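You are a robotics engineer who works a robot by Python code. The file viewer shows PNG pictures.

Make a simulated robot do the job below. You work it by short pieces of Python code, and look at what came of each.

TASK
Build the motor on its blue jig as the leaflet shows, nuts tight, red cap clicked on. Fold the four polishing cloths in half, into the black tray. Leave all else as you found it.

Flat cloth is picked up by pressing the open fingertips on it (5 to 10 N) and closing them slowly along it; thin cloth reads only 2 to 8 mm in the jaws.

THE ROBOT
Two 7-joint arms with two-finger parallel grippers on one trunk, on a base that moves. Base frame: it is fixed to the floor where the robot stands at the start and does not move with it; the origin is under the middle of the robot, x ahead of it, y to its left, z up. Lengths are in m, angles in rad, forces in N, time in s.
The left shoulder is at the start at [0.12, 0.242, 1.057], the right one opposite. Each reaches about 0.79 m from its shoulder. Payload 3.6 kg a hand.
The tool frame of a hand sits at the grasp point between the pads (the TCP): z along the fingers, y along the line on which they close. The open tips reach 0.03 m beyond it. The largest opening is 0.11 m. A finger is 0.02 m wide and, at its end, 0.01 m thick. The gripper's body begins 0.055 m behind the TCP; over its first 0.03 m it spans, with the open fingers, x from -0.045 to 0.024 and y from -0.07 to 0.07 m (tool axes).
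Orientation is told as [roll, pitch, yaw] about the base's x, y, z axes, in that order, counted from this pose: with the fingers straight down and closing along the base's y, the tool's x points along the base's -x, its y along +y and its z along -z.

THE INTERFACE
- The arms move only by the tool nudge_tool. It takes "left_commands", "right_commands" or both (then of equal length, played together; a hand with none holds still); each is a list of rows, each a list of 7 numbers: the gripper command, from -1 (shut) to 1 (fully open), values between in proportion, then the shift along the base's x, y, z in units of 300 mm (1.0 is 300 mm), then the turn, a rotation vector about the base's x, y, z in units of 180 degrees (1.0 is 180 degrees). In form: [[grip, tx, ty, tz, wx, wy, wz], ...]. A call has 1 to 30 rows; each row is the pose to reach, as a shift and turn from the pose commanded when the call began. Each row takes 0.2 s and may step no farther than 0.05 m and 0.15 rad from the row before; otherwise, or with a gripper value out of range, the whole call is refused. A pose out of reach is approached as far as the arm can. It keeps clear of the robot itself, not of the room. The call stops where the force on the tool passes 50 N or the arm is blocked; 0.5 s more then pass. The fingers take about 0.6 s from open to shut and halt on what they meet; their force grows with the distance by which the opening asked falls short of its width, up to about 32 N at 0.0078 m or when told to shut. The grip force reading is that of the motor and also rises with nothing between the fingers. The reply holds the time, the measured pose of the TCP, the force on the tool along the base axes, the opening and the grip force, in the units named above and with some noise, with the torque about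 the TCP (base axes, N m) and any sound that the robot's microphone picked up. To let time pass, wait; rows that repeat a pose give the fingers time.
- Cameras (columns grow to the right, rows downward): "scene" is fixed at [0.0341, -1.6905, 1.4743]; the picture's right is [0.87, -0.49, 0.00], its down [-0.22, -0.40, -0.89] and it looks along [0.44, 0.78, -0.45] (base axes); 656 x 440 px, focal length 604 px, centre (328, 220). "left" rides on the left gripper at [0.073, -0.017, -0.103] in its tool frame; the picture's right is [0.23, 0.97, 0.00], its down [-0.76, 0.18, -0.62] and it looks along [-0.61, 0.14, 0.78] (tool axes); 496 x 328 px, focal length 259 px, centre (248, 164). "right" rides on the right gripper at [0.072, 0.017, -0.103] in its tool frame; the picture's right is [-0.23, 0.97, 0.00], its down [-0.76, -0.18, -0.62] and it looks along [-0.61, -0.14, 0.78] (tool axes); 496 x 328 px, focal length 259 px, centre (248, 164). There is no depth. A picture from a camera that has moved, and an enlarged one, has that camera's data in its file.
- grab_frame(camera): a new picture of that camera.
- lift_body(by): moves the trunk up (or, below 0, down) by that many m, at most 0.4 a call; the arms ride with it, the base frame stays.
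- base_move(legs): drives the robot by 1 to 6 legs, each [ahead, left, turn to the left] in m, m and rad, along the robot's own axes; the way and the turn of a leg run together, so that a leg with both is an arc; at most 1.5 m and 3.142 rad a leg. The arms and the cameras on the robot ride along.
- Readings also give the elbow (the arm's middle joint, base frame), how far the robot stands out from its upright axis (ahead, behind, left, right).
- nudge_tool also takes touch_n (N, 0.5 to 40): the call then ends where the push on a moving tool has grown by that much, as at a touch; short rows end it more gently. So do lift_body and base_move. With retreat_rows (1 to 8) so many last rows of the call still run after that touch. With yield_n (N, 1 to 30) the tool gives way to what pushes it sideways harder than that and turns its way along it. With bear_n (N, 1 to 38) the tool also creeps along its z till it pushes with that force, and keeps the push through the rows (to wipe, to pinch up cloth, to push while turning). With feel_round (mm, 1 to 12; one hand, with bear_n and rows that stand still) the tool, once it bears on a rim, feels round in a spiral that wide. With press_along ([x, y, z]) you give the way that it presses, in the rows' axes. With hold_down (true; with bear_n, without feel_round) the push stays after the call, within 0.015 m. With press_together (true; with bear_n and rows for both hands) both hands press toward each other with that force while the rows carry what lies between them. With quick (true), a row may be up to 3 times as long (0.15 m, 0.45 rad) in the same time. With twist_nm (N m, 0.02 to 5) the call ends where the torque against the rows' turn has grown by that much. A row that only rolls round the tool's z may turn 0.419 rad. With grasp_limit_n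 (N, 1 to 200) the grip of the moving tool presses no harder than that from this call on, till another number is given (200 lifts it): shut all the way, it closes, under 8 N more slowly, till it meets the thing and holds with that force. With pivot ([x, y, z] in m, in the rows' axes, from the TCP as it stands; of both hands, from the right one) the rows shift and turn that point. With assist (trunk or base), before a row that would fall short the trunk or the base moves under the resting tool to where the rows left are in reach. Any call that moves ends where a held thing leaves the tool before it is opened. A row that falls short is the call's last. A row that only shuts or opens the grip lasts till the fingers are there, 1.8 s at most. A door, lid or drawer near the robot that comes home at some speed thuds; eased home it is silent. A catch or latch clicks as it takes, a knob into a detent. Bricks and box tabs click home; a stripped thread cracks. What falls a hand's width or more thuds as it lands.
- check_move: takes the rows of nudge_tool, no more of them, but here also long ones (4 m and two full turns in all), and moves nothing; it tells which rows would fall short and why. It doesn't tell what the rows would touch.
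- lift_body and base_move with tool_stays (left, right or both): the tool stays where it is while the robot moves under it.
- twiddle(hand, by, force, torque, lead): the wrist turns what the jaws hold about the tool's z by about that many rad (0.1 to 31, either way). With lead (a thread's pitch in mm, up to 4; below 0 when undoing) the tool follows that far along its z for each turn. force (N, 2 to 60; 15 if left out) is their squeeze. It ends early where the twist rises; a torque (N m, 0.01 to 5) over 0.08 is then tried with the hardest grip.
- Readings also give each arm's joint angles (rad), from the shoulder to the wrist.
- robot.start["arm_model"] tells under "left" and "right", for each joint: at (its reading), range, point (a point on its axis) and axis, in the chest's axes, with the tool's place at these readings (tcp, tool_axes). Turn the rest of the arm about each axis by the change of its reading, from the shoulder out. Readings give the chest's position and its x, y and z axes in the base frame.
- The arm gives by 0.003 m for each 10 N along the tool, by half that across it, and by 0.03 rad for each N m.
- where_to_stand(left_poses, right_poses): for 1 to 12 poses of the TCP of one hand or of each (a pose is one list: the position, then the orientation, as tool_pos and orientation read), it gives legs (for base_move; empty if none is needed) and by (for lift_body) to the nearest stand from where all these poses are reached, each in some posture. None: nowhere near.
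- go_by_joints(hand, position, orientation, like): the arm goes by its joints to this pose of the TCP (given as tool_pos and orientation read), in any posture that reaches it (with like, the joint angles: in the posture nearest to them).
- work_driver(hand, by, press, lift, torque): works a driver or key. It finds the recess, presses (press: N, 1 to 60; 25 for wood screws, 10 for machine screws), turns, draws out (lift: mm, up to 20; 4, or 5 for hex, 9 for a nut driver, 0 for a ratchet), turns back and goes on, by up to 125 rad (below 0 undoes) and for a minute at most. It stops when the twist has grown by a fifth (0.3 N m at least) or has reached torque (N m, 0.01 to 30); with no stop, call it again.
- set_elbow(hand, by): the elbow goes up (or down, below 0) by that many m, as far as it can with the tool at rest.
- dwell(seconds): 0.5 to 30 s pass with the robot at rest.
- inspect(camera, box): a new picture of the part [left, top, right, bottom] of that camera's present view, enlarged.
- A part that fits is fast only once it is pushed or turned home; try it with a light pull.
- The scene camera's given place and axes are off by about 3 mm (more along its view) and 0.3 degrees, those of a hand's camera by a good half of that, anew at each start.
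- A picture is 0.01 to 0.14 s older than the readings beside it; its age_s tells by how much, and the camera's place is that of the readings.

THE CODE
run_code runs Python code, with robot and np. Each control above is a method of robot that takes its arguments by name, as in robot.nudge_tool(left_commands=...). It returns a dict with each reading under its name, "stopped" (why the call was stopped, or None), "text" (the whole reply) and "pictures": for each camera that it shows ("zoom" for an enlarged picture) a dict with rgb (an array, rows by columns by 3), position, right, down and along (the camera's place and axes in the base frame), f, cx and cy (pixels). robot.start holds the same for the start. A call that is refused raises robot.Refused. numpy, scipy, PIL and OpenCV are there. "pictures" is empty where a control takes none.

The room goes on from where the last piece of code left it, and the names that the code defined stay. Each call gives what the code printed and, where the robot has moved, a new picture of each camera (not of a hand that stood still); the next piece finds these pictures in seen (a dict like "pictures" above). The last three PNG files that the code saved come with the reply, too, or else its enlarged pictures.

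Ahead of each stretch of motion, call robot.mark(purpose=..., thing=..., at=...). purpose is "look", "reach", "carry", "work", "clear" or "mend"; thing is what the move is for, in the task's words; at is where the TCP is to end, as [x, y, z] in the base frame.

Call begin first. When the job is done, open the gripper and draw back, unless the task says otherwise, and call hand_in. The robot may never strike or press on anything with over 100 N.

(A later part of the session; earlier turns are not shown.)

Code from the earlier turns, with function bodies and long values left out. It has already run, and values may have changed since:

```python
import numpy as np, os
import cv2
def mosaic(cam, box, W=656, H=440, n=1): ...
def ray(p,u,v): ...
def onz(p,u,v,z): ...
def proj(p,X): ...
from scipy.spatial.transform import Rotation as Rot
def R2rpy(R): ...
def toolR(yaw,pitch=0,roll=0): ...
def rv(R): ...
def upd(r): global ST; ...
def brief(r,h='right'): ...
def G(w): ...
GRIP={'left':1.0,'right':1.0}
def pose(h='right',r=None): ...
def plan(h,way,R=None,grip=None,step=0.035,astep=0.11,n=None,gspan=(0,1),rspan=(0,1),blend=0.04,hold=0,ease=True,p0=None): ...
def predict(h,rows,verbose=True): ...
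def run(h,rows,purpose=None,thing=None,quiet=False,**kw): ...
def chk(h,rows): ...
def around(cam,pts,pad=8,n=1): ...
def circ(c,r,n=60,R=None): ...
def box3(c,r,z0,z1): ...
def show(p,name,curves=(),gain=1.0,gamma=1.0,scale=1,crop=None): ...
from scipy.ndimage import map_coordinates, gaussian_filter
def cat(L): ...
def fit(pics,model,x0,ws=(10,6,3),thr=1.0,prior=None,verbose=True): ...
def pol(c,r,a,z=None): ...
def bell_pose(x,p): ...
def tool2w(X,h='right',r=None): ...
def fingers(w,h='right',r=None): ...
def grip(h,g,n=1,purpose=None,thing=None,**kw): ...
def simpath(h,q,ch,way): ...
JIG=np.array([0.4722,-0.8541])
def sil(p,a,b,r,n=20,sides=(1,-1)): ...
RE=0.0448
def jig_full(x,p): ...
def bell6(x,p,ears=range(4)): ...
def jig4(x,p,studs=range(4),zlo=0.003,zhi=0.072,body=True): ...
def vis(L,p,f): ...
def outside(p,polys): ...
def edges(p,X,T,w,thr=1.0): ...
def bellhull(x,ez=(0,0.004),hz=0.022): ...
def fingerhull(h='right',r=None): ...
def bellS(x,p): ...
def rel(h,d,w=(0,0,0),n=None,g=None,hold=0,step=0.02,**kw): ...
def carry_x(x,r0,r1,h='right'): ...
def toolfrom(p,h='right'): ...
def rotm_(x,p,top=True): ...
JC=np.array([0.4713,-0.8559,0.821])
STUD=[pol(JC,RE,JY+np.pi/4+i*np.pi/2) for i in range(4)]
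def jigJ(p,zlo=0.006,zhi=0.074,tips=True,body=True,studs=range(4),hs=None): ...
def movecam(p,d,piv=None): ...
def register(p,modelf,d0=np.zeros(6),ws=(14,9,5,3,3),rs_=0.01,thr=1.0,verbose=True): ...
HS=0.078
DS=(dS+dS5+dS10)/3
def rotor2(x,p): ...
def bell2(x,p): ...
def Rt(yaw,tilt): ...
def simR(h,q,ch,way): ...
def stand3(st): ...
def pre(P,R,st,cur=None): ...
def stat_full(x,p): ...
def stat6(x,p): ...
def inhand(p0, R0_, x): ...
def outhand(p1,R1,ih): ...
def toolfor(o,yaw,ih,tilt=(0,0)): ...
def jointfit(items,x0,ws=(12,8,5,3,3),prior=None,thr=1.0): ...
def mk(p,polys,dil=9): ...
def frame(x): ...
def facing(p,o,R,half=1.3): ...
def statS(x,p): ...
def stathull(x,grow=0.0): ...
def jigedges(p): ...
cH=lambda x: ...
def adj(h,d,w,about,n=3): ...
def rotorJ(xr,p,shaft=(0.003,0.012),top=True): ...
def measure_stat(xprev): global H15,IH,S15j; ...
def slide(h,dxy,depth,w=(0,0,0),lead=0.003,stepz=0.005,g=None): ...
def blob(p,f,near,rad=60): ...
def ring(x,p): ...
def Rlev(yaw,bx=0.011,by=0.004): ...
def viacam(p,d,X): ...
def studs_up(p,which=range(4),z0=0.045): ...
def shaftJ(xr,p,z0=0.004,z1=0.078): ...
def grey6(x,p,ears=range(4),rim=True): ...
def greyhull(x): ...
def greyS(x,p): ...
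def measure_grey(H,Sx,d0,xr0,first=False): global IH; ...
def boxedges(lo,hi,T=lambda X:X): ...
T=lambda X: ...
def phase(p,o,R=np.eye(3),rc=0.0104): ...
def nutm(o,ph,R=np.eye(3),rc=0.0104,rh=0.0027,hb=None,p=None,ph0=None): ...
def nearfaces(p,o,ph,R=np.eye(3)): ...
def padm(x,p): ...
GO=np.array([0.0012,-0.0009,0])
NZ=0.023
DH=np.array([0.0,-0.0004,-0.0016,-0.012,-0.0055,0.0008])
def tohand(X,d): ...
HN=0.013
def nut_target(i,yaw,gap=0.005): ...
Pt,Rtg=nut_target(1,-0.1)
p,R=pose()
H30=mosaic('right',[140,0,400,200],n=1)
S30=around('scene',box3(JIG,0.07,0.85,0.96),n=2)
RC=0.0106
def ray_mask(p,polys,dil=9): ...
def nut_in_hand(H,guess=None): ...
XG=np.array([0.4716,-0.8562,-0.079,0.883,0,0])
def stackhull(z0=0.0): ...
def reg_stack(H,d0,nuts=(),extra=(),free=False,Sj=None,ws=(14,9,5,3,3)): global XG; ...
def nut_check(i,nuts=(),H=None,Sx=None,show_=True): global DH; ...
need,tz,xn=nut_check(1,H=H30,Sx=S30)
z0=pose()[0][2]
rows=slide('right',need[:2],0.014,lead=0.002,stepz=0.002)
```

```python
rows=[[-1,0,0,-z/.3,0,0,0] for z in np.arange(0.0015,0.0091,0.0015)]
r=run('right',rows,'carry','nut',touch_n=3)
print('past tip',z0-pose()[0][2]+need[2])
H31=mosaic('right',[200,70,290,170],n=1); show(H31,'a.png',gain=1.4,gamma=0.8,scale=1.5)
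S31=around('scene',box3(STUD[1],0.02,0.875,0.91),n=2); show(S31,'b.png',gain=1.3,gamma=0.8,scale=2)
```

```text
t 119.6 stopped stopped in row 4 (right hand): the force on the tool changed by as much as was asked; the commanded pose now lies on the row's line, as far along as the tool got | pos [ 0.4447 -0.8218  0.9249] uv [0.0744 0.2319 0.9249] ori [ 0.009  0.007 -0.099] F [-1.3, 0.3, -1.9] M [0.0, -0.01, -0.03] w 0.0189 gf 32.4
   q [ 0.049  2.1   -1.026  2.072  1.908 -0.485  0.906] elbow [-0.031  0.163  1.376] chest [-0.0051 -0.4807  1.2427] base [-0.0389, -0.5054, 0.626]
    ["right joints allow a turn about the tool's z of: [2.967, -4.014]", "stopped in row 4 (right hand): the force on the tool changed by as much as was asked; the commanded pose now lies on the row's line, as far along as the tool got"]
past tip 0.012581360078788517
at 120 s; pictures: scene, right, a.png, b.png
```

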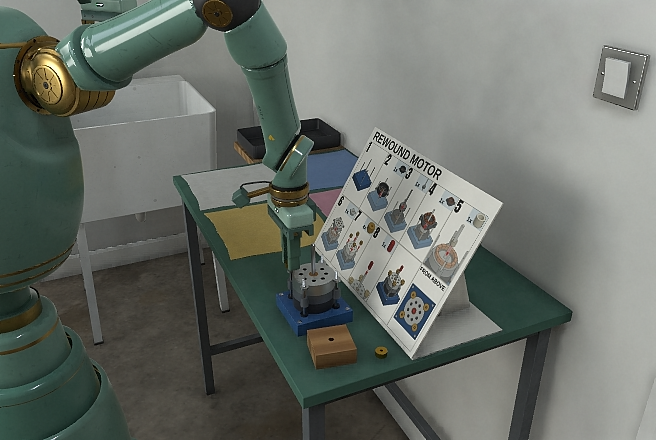

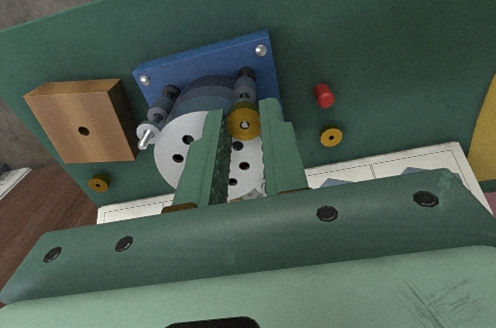

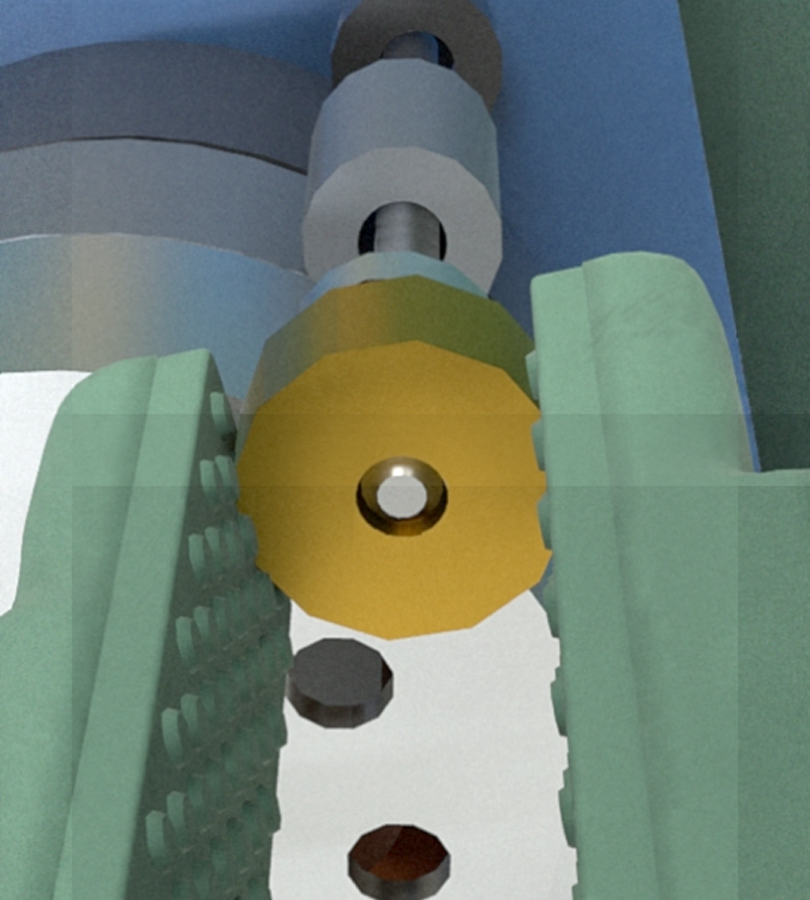

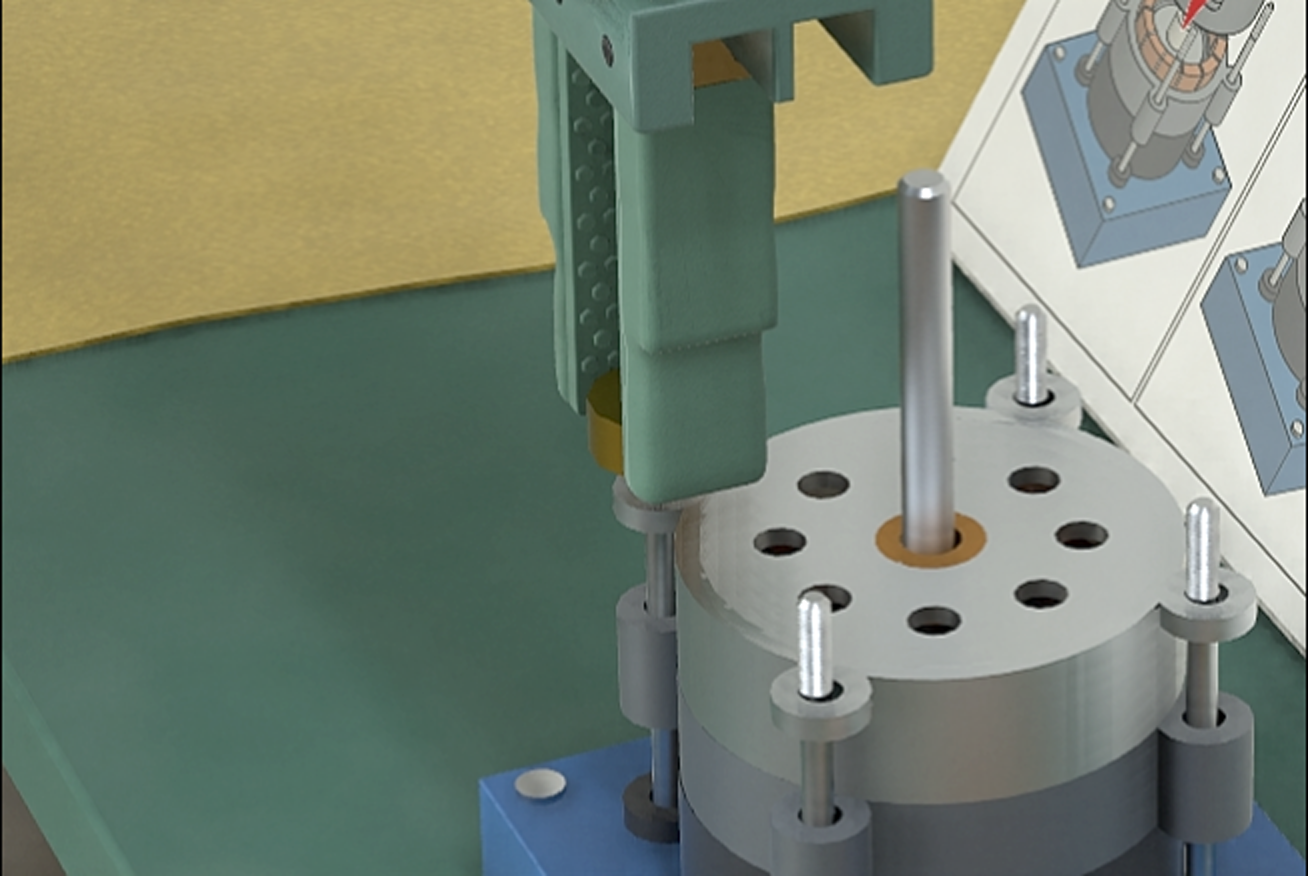

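```python
p,R=pose(); robot.mark(purpose='work',thing='nut',at=[float(p[0]),float(p[1]),float(p[2]-0.003)])
r=upd(robot.twiddle(hand='right',by=12.5,lead=0.8,force=15)); print(r['text'])
H32=mosaic('right',[200,70,290,170],n=1); show(H32,'a.png',gain=1.4,gamma=0.8,scale=1.5)
S32=around('scene',box3(STUD[1],0.02,0.875,0.91),n=2); show(S32,'b.png',gain=1.3,gamma=0.8,scale=2)
```

```text
time: 148.2
left_tool_pos: [0.2798, -0.3558, 1.2205]
left_orientation: [0.004, 0.005, 0.619]
left_force: [-0.2, 0.1, 0.0]
left_mean force: [-0.17, 0.08, 0.01]
left_moment: [-0.02, -0.02, -0.01]
left_grip_width: 0.1099
left_grasp_force: 0.0
left_joint angles: [2.386, 0.021, -1.754, 1.642, 2.796, -1.681, 1.995]
left_elbow: [0.078, -0.1509, 1.442]
right_tool_pos: [0.4448, -0.8218, 0.9244]
right_orientation: [0.017, 0.014, -0.063]
right_force: [-0.3, 0.1, -0.3]
right_mean force: [-0.92, 0.45, -1.3]
right_moment: [-0.01, -0.04, -0.01]
right_grip_width: 0.0311
right_grasp_force: 0.1
right_joint angles: [0.185, 2.061, -1.096, 2.063, 1.894, -0.576, 0.892]
right_elbow: [0.3221, -0.897, 1.366]
trunk travel left (down, up): [-0.356, 0.407]
robot x, y, heading: [-0.0389, -0.5054, 0.626]
stands out: [0.4, 0.31, 0.3, 0.61]
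chest position: [-0.005, -0.4808, 1.2427]
chest axes: [[0.8083, 0.5799, -0.1021], [-0.5829, 0.8125, 0.0003], [0.0831, 0.0593, 0.9948]]
fingers rolled: 12.497
strokes: 6
at 148 s; pictures: scene, right, a.png, b.png
```

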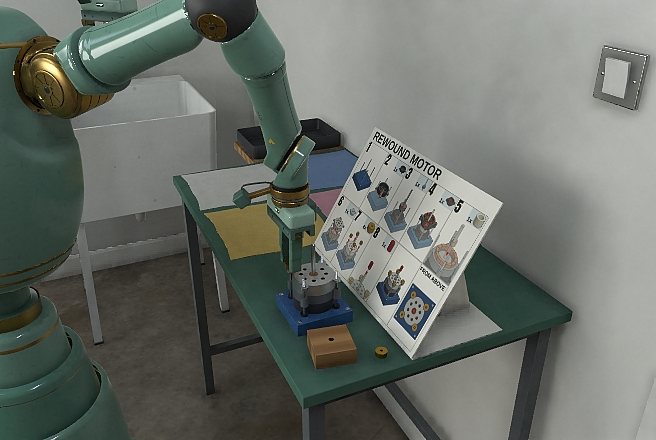

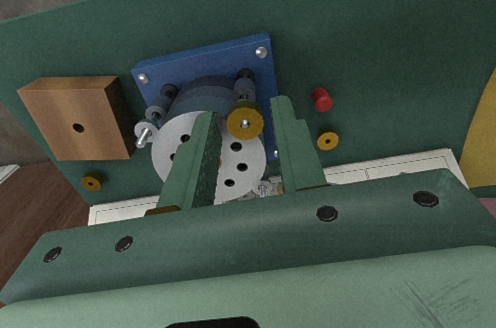

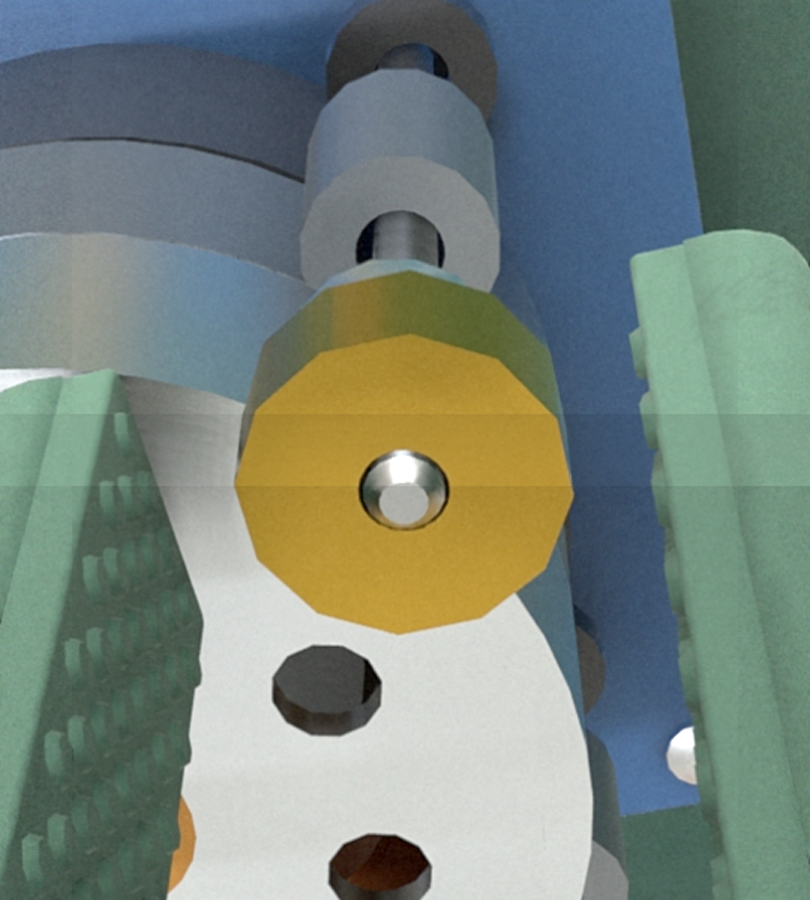

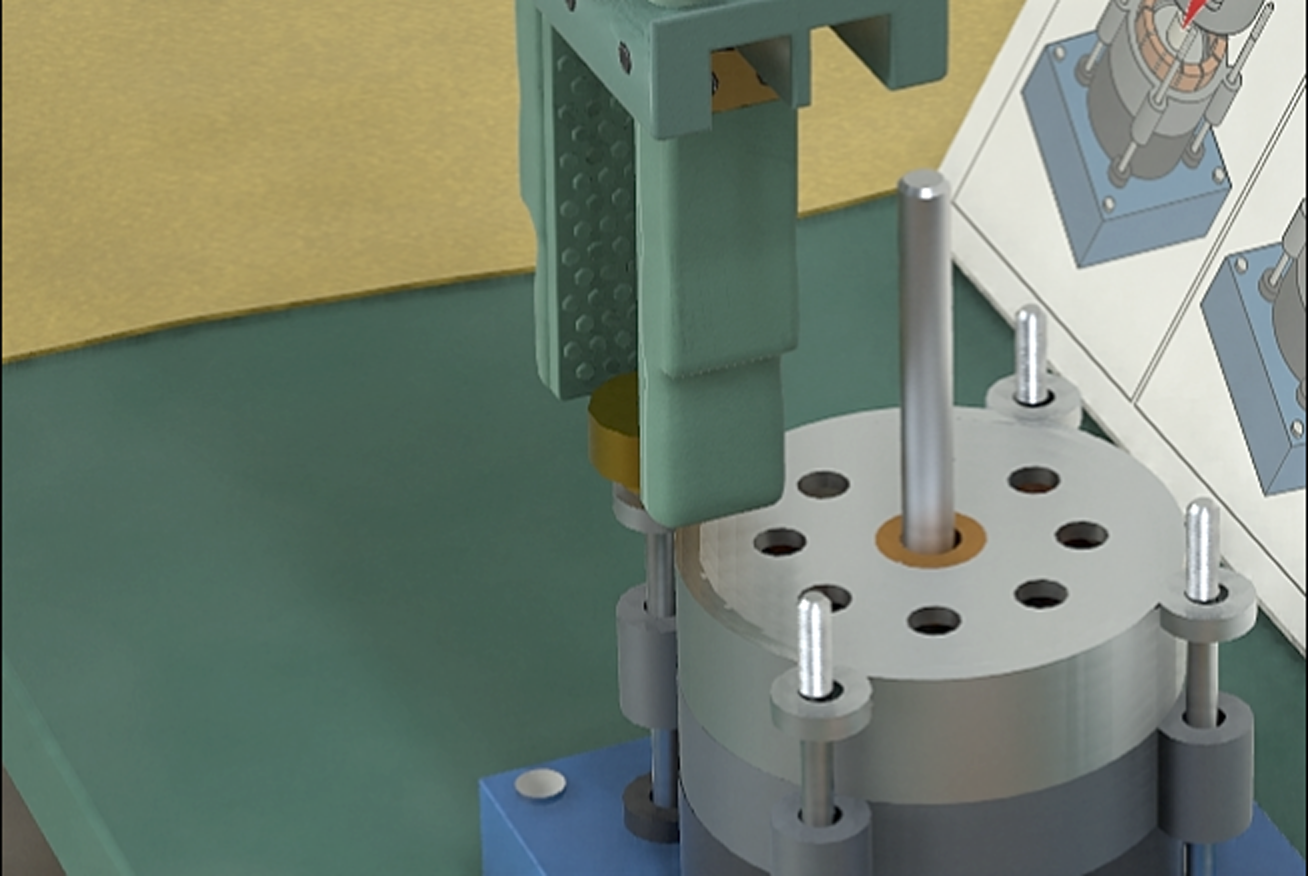

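```python
def twid(by=25,torque=0.3,lead=0.8,force=15):
    p,R=pose(); robot.mark(purpose='work',thing='nut',at=[float(p[0]),float(p[1]),float(p[2]-0.002)])
    r=upd(robot.twiddle(hand='right',by=by,lead=lead,force=force,torque=torque)); brief(r); GRIP['right']=G(r['right_grip_width']); return r
r=twid()
H32=mosaic('right',[200,70,290,170],n=1); show(H32,'a.png',gain=1.4,gamma=0.8,scale=1.5)
S32=around('scene',box3(STUD[1],0.02,0.875,0.91),n=2); show(S32,'b.png',gain=1.3,gamma=0.8,scale=2)
```

```text
t 189.7 stopped it turns too hard, or the strokes slip, at about 0.23 N m | pos [ 0.4453 -0.8217  0.9215] uv [0.075  0.232  0.9215] ori [ 0.014  0.026 -0.389] F [-0.3, 0.0, -0.2] M [0.0, -0.05, 0.0] w 0.0306 gf 0.0
   q [ 0.143  2.061 -1.075  2.054  1.92  -0.555  1.19 ] elbow [-0.038  0.15   1.366] chest [-0.0049 -0.4808  1.2427] base [-0.0389, -0.5054, 0.626]
    ['fingers rolled: 13.404', 'strokes: 8', 'stopped: it turns too hard, or the strokes slip, at about 0.23 N m']
at 190 s; pictures: scene, right, a.png, b.png
```

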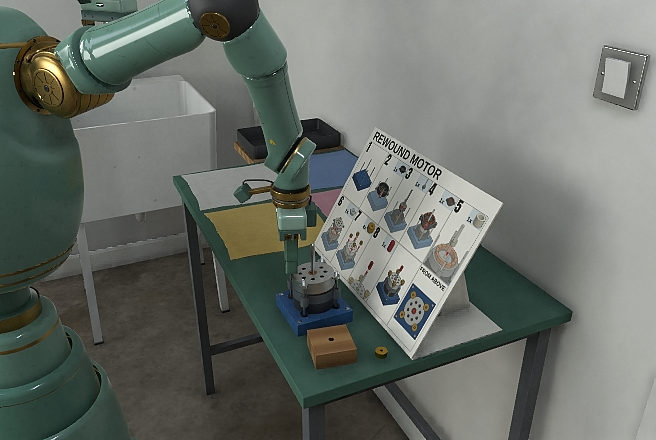

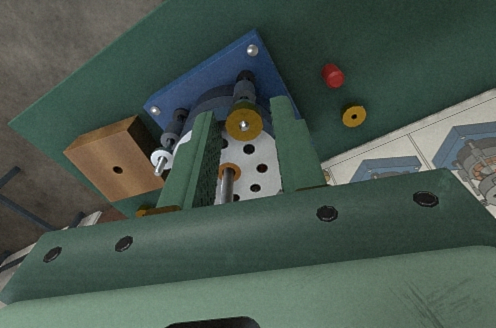

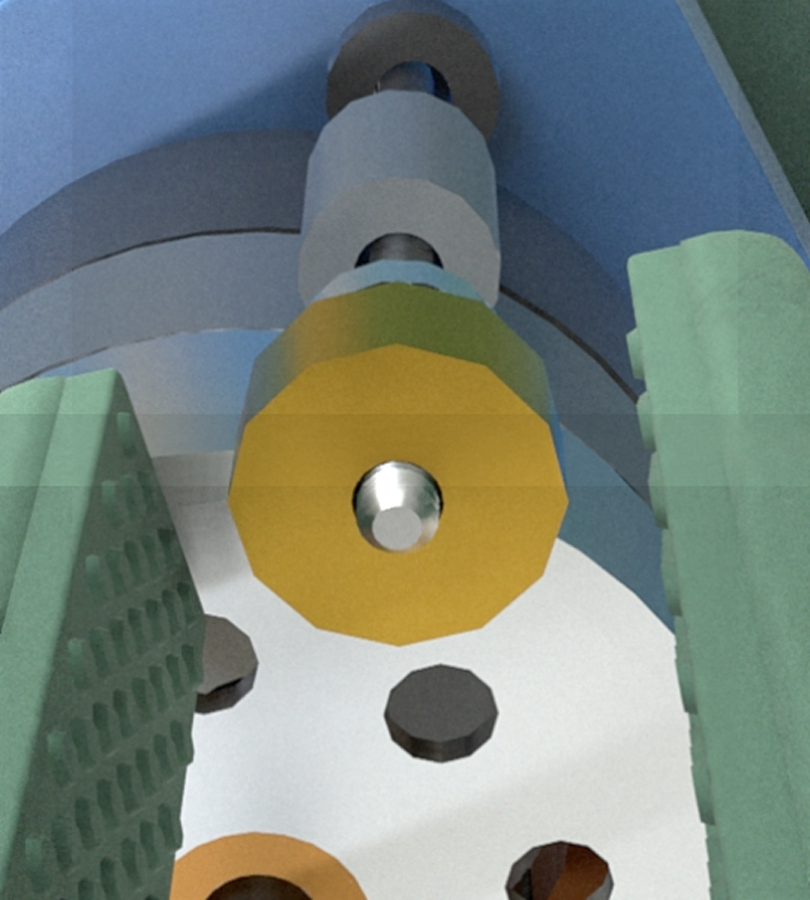

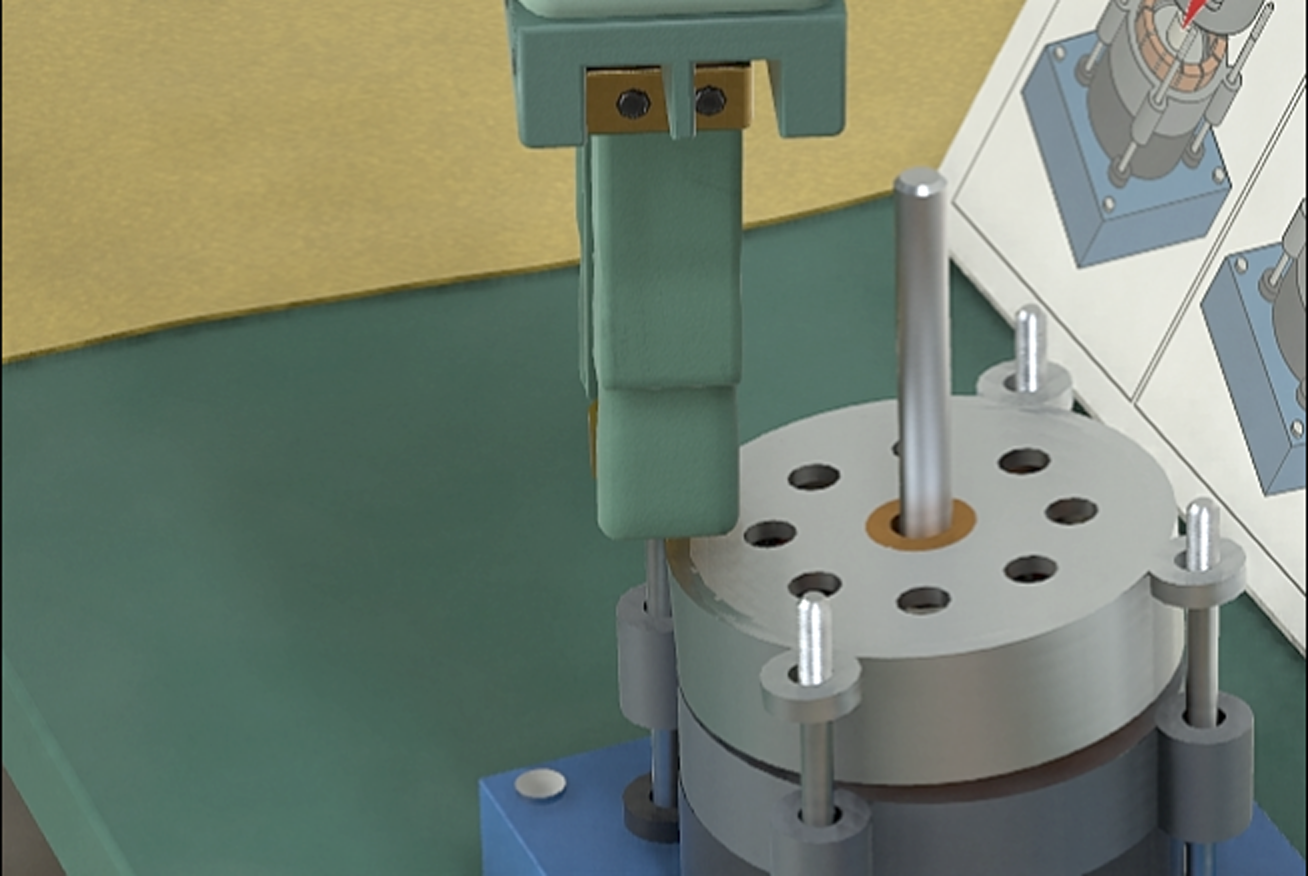

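```python
def bell_state(nuts=(),x0=None,showit=True,n=2):
    Sx=around('scene',box3(JIG,0.06,0.85,0.93),n=n); Sx['cam']='S'; Sj=movecam(Sx,DS)
    Sj['mask']=mk(Sj,fingerhull()+[box3(STUD[i],0.0115,0.883,0.90) for i in nuts]+[box3(JC,0.005,0.883,0.947)]+[box3(e,0.003,0.883,0.899) for e in STUD])
    x0=XG if x0 is None else np.array(x0); v=(JC+[0,0,.06])-Sj['position']; v/=np.linalg.norm(v)
    x=fit(Sj,greyS,x0,ws=(8,5,3,3),prior=lambda x:np.array([((x[[0,1,3]]-x0[[0,1,3]])@v)/0.0005]))
    R,o,T=frame(x); print('ear heights over level seat, mm (BL,FL,FR,BR):',np.round([1000*(T(pol([0,0,0],RE,np.pi/4+i*np.pi/2))[2]-XG0[3]) for i in range(4)],2))
    if showit: show(Sj,'b.png',[cat(greyS(x,Sj))[0]],gain=1.3,gamma=0.8,scale=2)
    return x
XG0=XG.copy()
xt=bell_state((1,),[0.4708,-0.8553,-0.08,0.8852,-0.035,-0.03])
```

```text
fit [ 0.4708 -0.8548 -0.0767  0.8858 -0.0571 -0.0405] n 127 inl 124 med 0.23
ear heights over level seat, mm (BL,FL,FR,BR): [ 2.05 -0.78  2.62  5.45]
at 190 s; pictures: b.png
```

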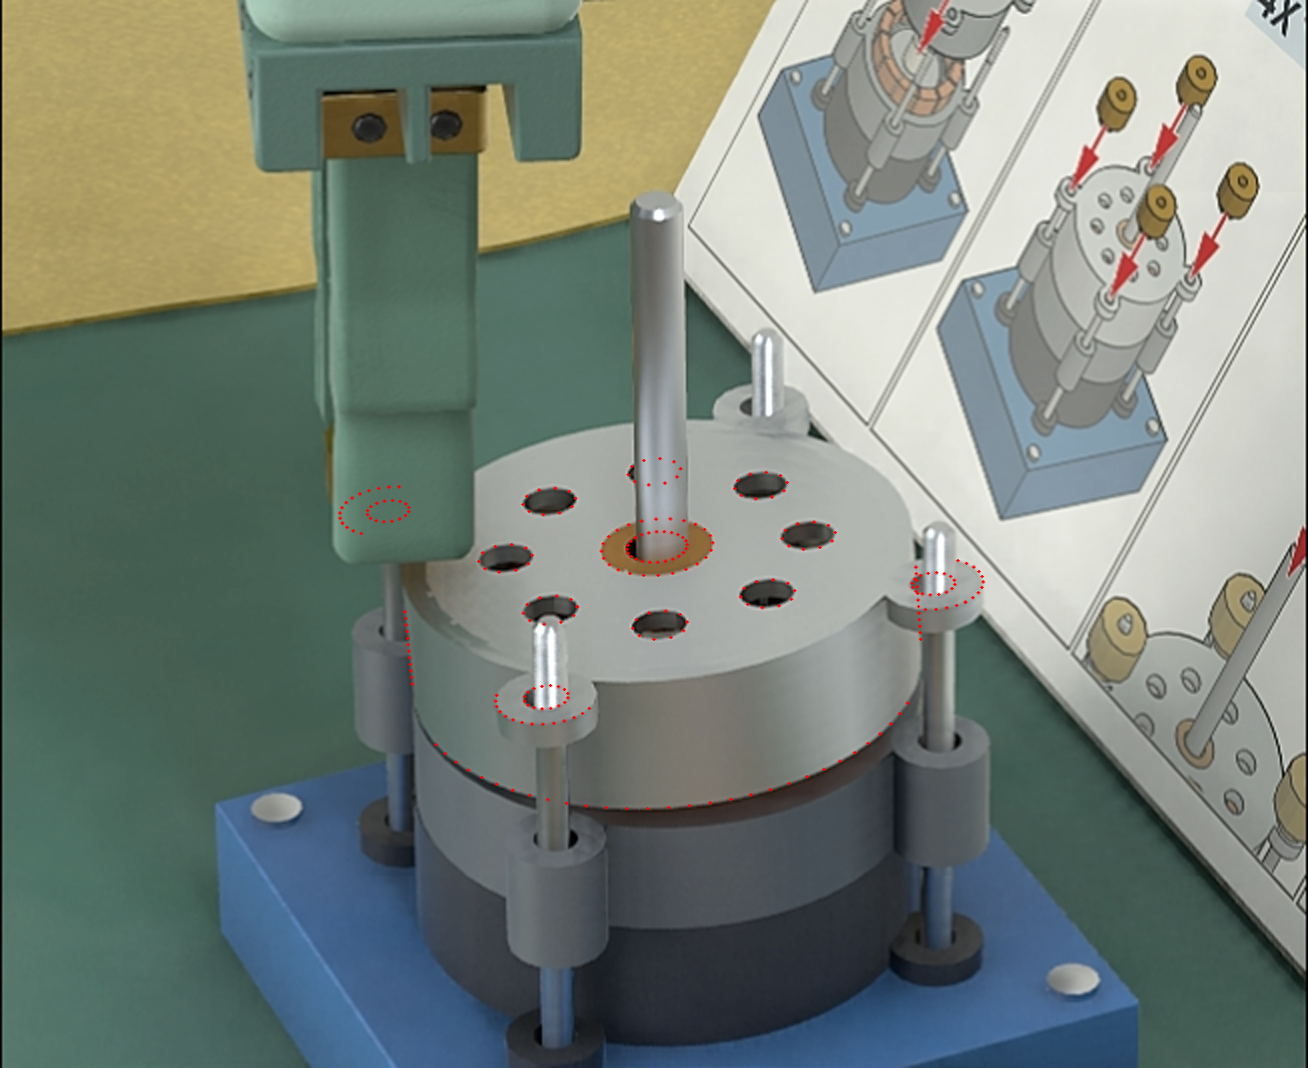

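```python
def onnut_offset(H=None):
    if H is None: H=mosaic('right',[200,70,290,170],n=1)
    x,mod,tp,tR=nut_in_hand(H); return x,tp,tR,H
x,tp,tR,H=onnut_offset(H32); top=tp+tR@x[:3]
zt=np.array([0,0,-1.]); want=Rot.from_rotvec(-DH[3:6]*[1,1,0]).as_matrix()@zt; w=np.cross(tR[:,2],want); print('tilt fix',w,'nut in tool',x[:3])
Rn=Rot.from_rotvec(w).as_matrix()@tR; d=top-Rn@(GO+[0,0,NZ])-tp; print(d)
GRIP['right']=G(0.0306)
run('right',rel('right',d,w,n=1),'mend','nut',quiet=True)
grip('right',-1.0)
def roll(ang,g=None,lead=0.0008,step=0.4,**kw):
    p,R=pose(); z=R[:,2]; n=int(np.ceil(abs(ang)/step)); g=GRIP['right'] if g is None else g
    return [[g]+list(z*lead*ang*f/(2*np.pi)/.3)+list(z*ang*f/np.pi) for f in np.arange(1,n+1)/n]
run('right',roll(-1.6,step=0.25),'mend','nut')
xt=bell_state((1,),xt)
```

```text
fit [ 0.0036 -0.0006  0.0259  0.3262 -0.1166] n 50 inl 31 med 0.71
tilt fix [-0.011  -0.0119 -0.0001] nut in tool [ 0.0036 -0.0006  0.0259]
[-0.0025  0.0015 -0.0028]
t 190.9 stopped None | pos [ 0.4412 -0.8203  0.9197] uv [0.0708 0.2331 0.9197] ori [ 0.009  0.016 -0.391] F [-1.5, -2.1, 1.2] M [-0.09, 0.0, 0.02] w 0.0189 gf 32.2
   q [ 0.119  2.065 -1.066  2.073  1.854 -0.529  1.25 ] elbow [-0.036  0.153  1.367] chest [-0.0053 -0.481   1.2427] base [-0.0389, -0.5054, 0.624]
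    ["right joints allow a turn about the tool's z of: [2.793, -4.363]"]
t 192.8 stopped None | pos [ 0.4432 -0.8241  0.92  ] uv [0.0731 0.2295 0.92  ] ori [ 0.009 -0.003  1.204] F [2.8, -9.6, 1.2] M [-0.25, -0.14, -0.04] w 0.0189 gf 32.9
   q [ 0.335  2.021 -1.185  2.068  1.805 -0.668 -0.281] elbow [-0.053  0.131  1.352] chest [-0.0048 -0.482   1.243 ] base [-0.0389, -0.5055, 0.626]
    ["right joints allow a turn about the tool's z of: [4.363, -2.793]"]
fit [ 0.4707 -0.855  -0.0355  0.8854 -0.0327 -0.0836] n 68 inl 38 med 0.89
ear heights over level seat, mm (BL,FL,FR,BR): [ 3.71 -1.65  0.23  5.59]
at 193 s; pictures: scene, right, b.png
```

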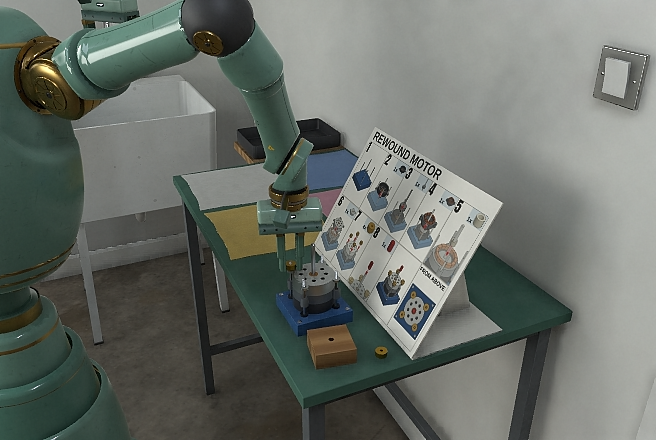

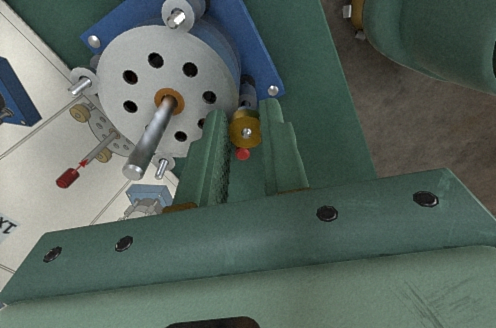

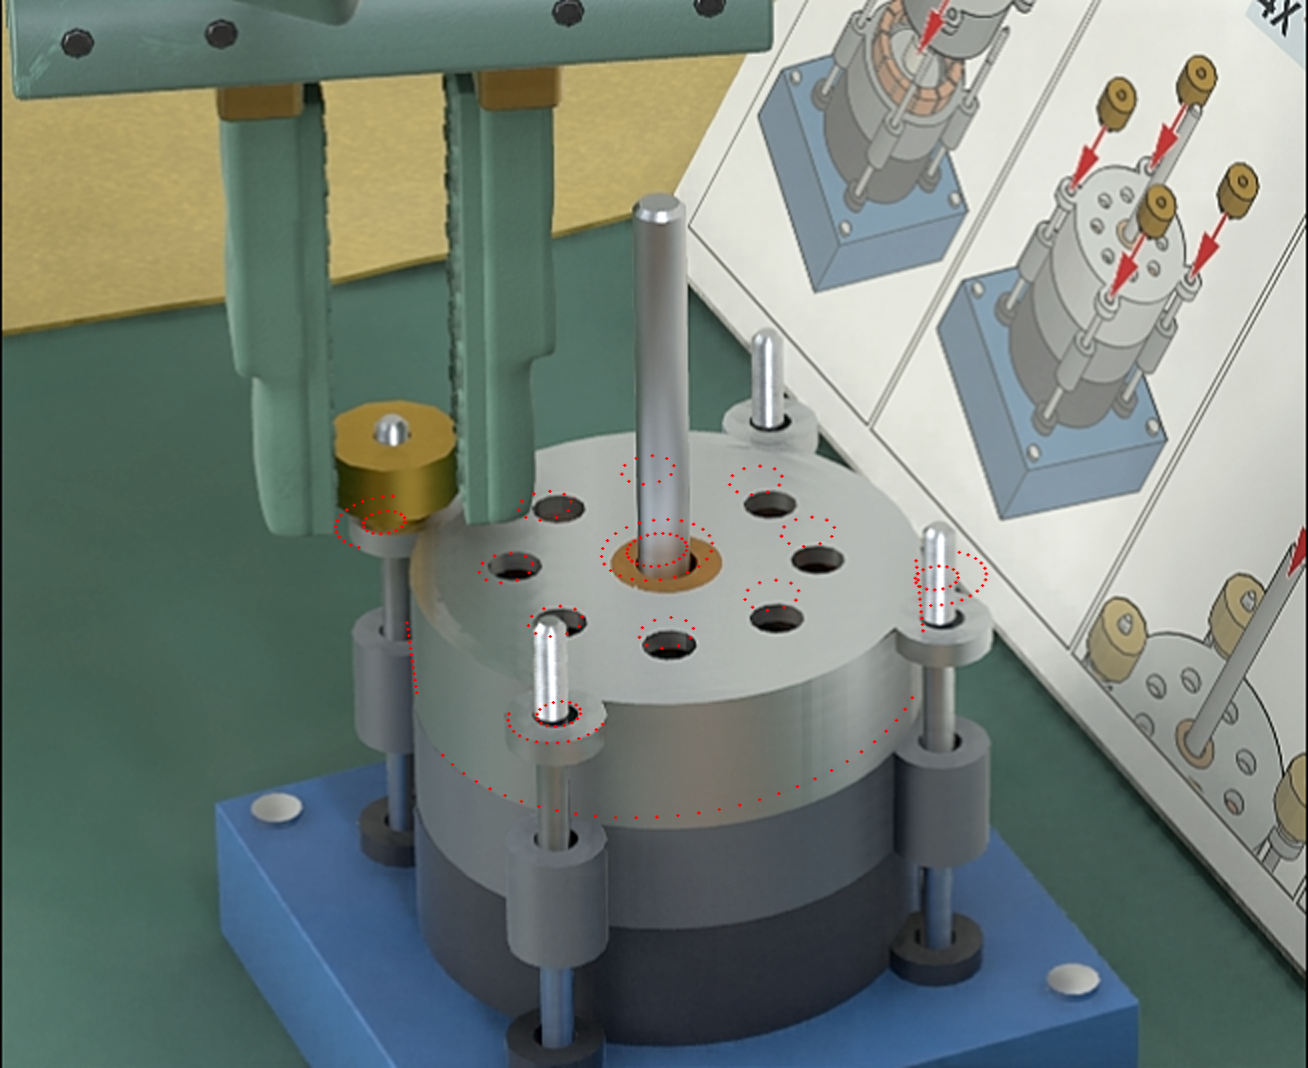

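```python
grip('right',G(0.031),1,'clear','nut',quiet=True)
xt=bell_state((1,),XG0,showit=False)
p,R=pose(); N3=np.array([0.5318,-0.7612]); 
# phase of the next nut from an earlier picture
o=onz(H30,1122,778,0.8115); H30['mask']=None; ph=phase(H30,o); print(o,ph)
def yaw_for(ph,near): 
    y=ph+np.pi/12; return y+np.round((near-y)/(np.pi/6))*np.pi/6
Y3=yaw_for(ph,0.2); print(Y3)
def Rl(yaw): return Rot.from_rotvec([0.012,0.007,0]).as_matrix()@toolR(yaw)
rows=plan('right',[p+[0,0,0.04],[0.47,-0.78,0.955],[o[0]+.001,o[1]+.001,0.94],[o[0]+.001,o[1]+.001,0.862]],Rl(Y3),rspan=(0.12,0.8),blend=0.02,step=0.025,astep=0.145); print(len(rows)); predict('right',rows)
if chk('right',rows): run('right',rows,'reach','nut')
def nut_on_table(guess,zt=0.8115):
    A=around('right',box3(guess,0.02,0.8,0.815),n=1); A['mask']=mk(A,fingerhull()[:2],5)
    im=A['rgb'].astype(float); y=((im[...,0]>1.8*im[...,2])&(im[...,0]>1.12*im[...,1])&(im[...,0]>50)).astype(np.uint8); y=cv2.morphologyEx(y,cv2.MORPH_OPEN,np.ones((5,5),np.uint8))
    n,lab,stt,cen=cv2.connectedComponentsWithStats(y); i=1+stt[1:,4].argmax(); m=(lab==i).astype(np.uint8)
    hull=np.zeros_like(m); cv2.fillConvexPoly(hull,cv2.convexHull(np.argwhere(m)[:,::-1].astype(np.int32)),1); hole=cv2.morphologyEx(hull-m,cv2.MORPH_OPEN,np.ones((15,15),np.uint8))
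    n,lab,stt,cen=cv2.connectedComponentsWithStats(hole); c=cen[1+stt[1:,4].argmax()]+0.5
    o=onz(A,c[0],c[1],zt); ph=phase(A,o,rc=RC); nf=nearfaces(A,o,ph)
    x=fit(A,lambda x,p:nutm(x[:3],x[3],rc=RC,rh=0.0028,hb=0.0091,ph0=nf),np.r_[o,ph],ws=(8,5,3,3))
    show(A,'a.png',[cat(nutm(x[:3],x[3],rc=RC,rh=0.0028,hb=0.0091,ph0=nf))[0]],gain=1.2,gamma=0.8)
    tp,tR=toolfrom(A); return x,tp,tR
xn,tp,tR=nut_on_table(o); print(tp,R2rpy(tR))
```

```text
fit [ 0.4716 -0.8562 -0.0795  0.8834 -0.0039  0.0017] n 139 inl 130 med 0.22
ear heights over level seat, mm (BL,FL,FR,BR): [-0.21 -0.12  0.14  0.05]
[ 0.5308 -0.7623  0.8115] 0.21
-0.05179938779914939
15
pred q [-0.18  1.6  -0.39  1.72  1.79 -1.06  1.12] True end (np.float64(0.064), 'box', np.float64(0.348), 'box') arm 0.122 worst 0.064 elbow [-0.01  0.14  1.23]
check: every row is in reach
t 197.6 stopped None | pos [ 0.5313 -0.757   0.8616] uv [0.1556 0.3034 0.8616] ori [ 0.014 -0.004 -0.054] F [-0.3, 0.3, -0.2] M [-0.03, -0.03, 0.0] w 0.0306 gf 0.0
   q [-0.187  1.595 -0.377  1.735  1.763 -1.052  1.15 ] elbow [-0.01   0.142  1.23 ] chest [-0.0046 -0.4807  1.2428] base [-0.0389, -0.5054, 0.626]
    ["right joints allow a turn about the tool's z of: [2.793, -4.014]"]
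fit [ 0.5311 -0.7629  0.812   0.2087] n 104 inl 104 med 0.11
[ 0.5302 -0.7567  0.8614] [ 0.0137 -0.0032 -0.0526]
at 198 s; pictures: scene, right, a.png
```

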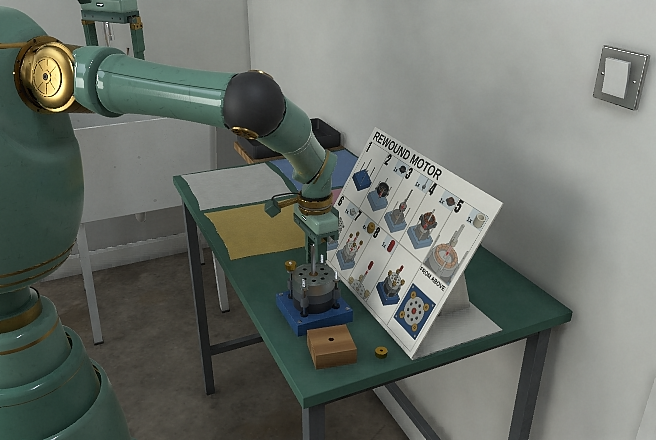

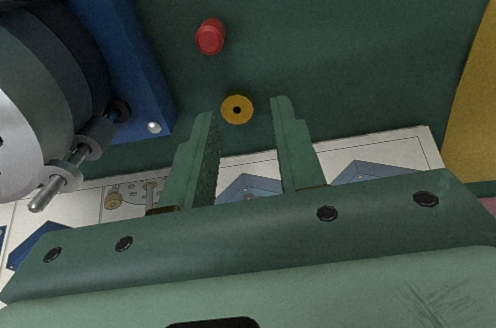

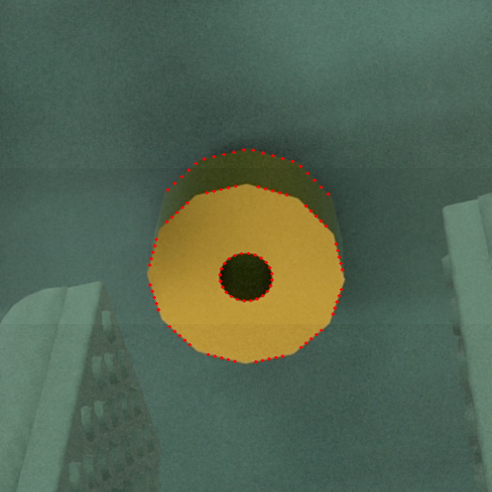

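```python
def pick_nut(xn,tp,tR,yaw=None,touch=True):
    y=R2rpy(tR)[2] if yaw is None else yaw; y=yaw_for(xn[3],y); Rn=Rl(y) if yaw is None or abs(yaw)<1 else toolR(y)
    d=xn[:3]-Rn@(GO+[0,0,NZ])-tp; w=rv(Rn@tR.T); print('d',d,'w',w)
    n=6; rows=[[G(0.029),d[0]*min(1,f*1.7)/.3,d[1]*min(1,f*1.7)/.3,d[2]*f/.3]+list(w*min(1,f*1.7)/np.pi) for f in np.arange(1,n+1)/n]
    r=run('right',rows,'reach','nut',**({'touch_n':4} if touch else {}))
    if r['stopped']: return False
    grip('right',-1.0); return True
def to_stud(i,yaw,via=(),ztop=0.962):
    Pt,Rtg=nut_target(i,yaw); p,R=pose()
    rows=plan('right',[[p[0],p[1],ztop]]+list(via)+[[Pt[0],Pt[1],ztop],Pt],Rtg,rspan=(0.3,0.9),blend=0.018,step=0.028,astep=0.145); print(len(rows)); predict('right',rows)
    if chk('right',rows): run('right',rows,'carry','nut')
if pick_nut(xn,tp,tR):
    to_stud(3,-0.1,via=[[0.535,-0.85,0.962]])
    need,tz,xh=nut_check(3,nuts=(1,))
```

```text
d [ 0.0023 -0.0057 -0.0264] w [-0.0015  0.011  -0.0005]
t 199.2 stopped None | pos [ 0.5332 -0.7626  0.8347] uv [0.1579 0.298  0.8347] ori [ 0.019  0.005 -0.054] F [-0.5, 0.0, -0.4] M [0.01, -0.08, 0.0] w 0.0306 gf 0.1
   q [-0.15   1.468 -0.367  1.653  1.717 -1.119  1.112] elbow [-0.018  0.138  1.193] chest [-0.0046 -0.4807  1.2428] base [-0.0389, -0.5054, 0.626]
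    ["right joints allow a turn about the tool's z of: [1.745, -4.014]"]
t 199.8 stopped None | pos [ 0.5328 -0.7629  0.8352] uv [0.1575 0.2976 0.8352] ori [ 0.014  0.007 -0.052] F [0.3, -1.0, 1.2] M [-0.01, -0.08, 0.0] w 0.0186 gf 31.4
   q [-0.147  1.466 -0.367  1.653  1.716 -1.131  1.117] elbow [-0.018  0.138  1.193] chest [-0.0049 -0.4807  1.2429] base [-0.0389, -0.5054, 0.626]
    ["right joints allow a turn about the tool's z of: [1.745, -4.014]"]
12
pred q [ 0.26  2.02 -1.14  1.74  2.31 -0.75  0.49] True end (np.float64(0.121), 'box', np.float64(0.369), 'box') arm 0.179 worst 0.055 elbow [-0.05  0.14  1.35]
check: every row is in reach
t 202.8 stopped None | pos [ 0.501  -0.8896  0.9406] uv [0.1359 0.1688 0.9406] ori [ 0.007  0.01  -0.103] F [-0.2, 0.0, -0.3] M [0.01, -0.03, 0.0] w 0.0186 gf 31.9
   q [ 0.271  2.019 -1.141  1.744  2.297 -0.756  0.506] elbow [-0.046  0.137  1.353] chest [-0.0048 -0.4807  1.2428] base [-0.0389, -0.5054, 0.626]
    ["right joints allow a turn about the tool's z of: [2.967, -3.84]"]
fit [ 0.0004 -0.0009  0.0233  0.2626 -0.0054] n 76 inl 76 med 0.17
parts [(107, 105, 0.18), (180, 156, 0.34), (37, 25, 0.46), (150, 145, 0.29)]
cam [-0.     -0.0005 -0.0018 -0.0152  0.0008  0.0017] bell [ 0.4718 -0.8561 -0.0803  0.8833 -0.0052  0.0024]
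nut in tool [ 0.0004 -0.0009  0.0233  0.2626 -0.0054] need [ 0.0009  0.0001 -0.004 ] nut axis [0.0045 0.0065 1.    ] tool z [-0.0098 -0.006  -0.9999]
at 203 s; pictures: scene, right, a.png, b.png
```

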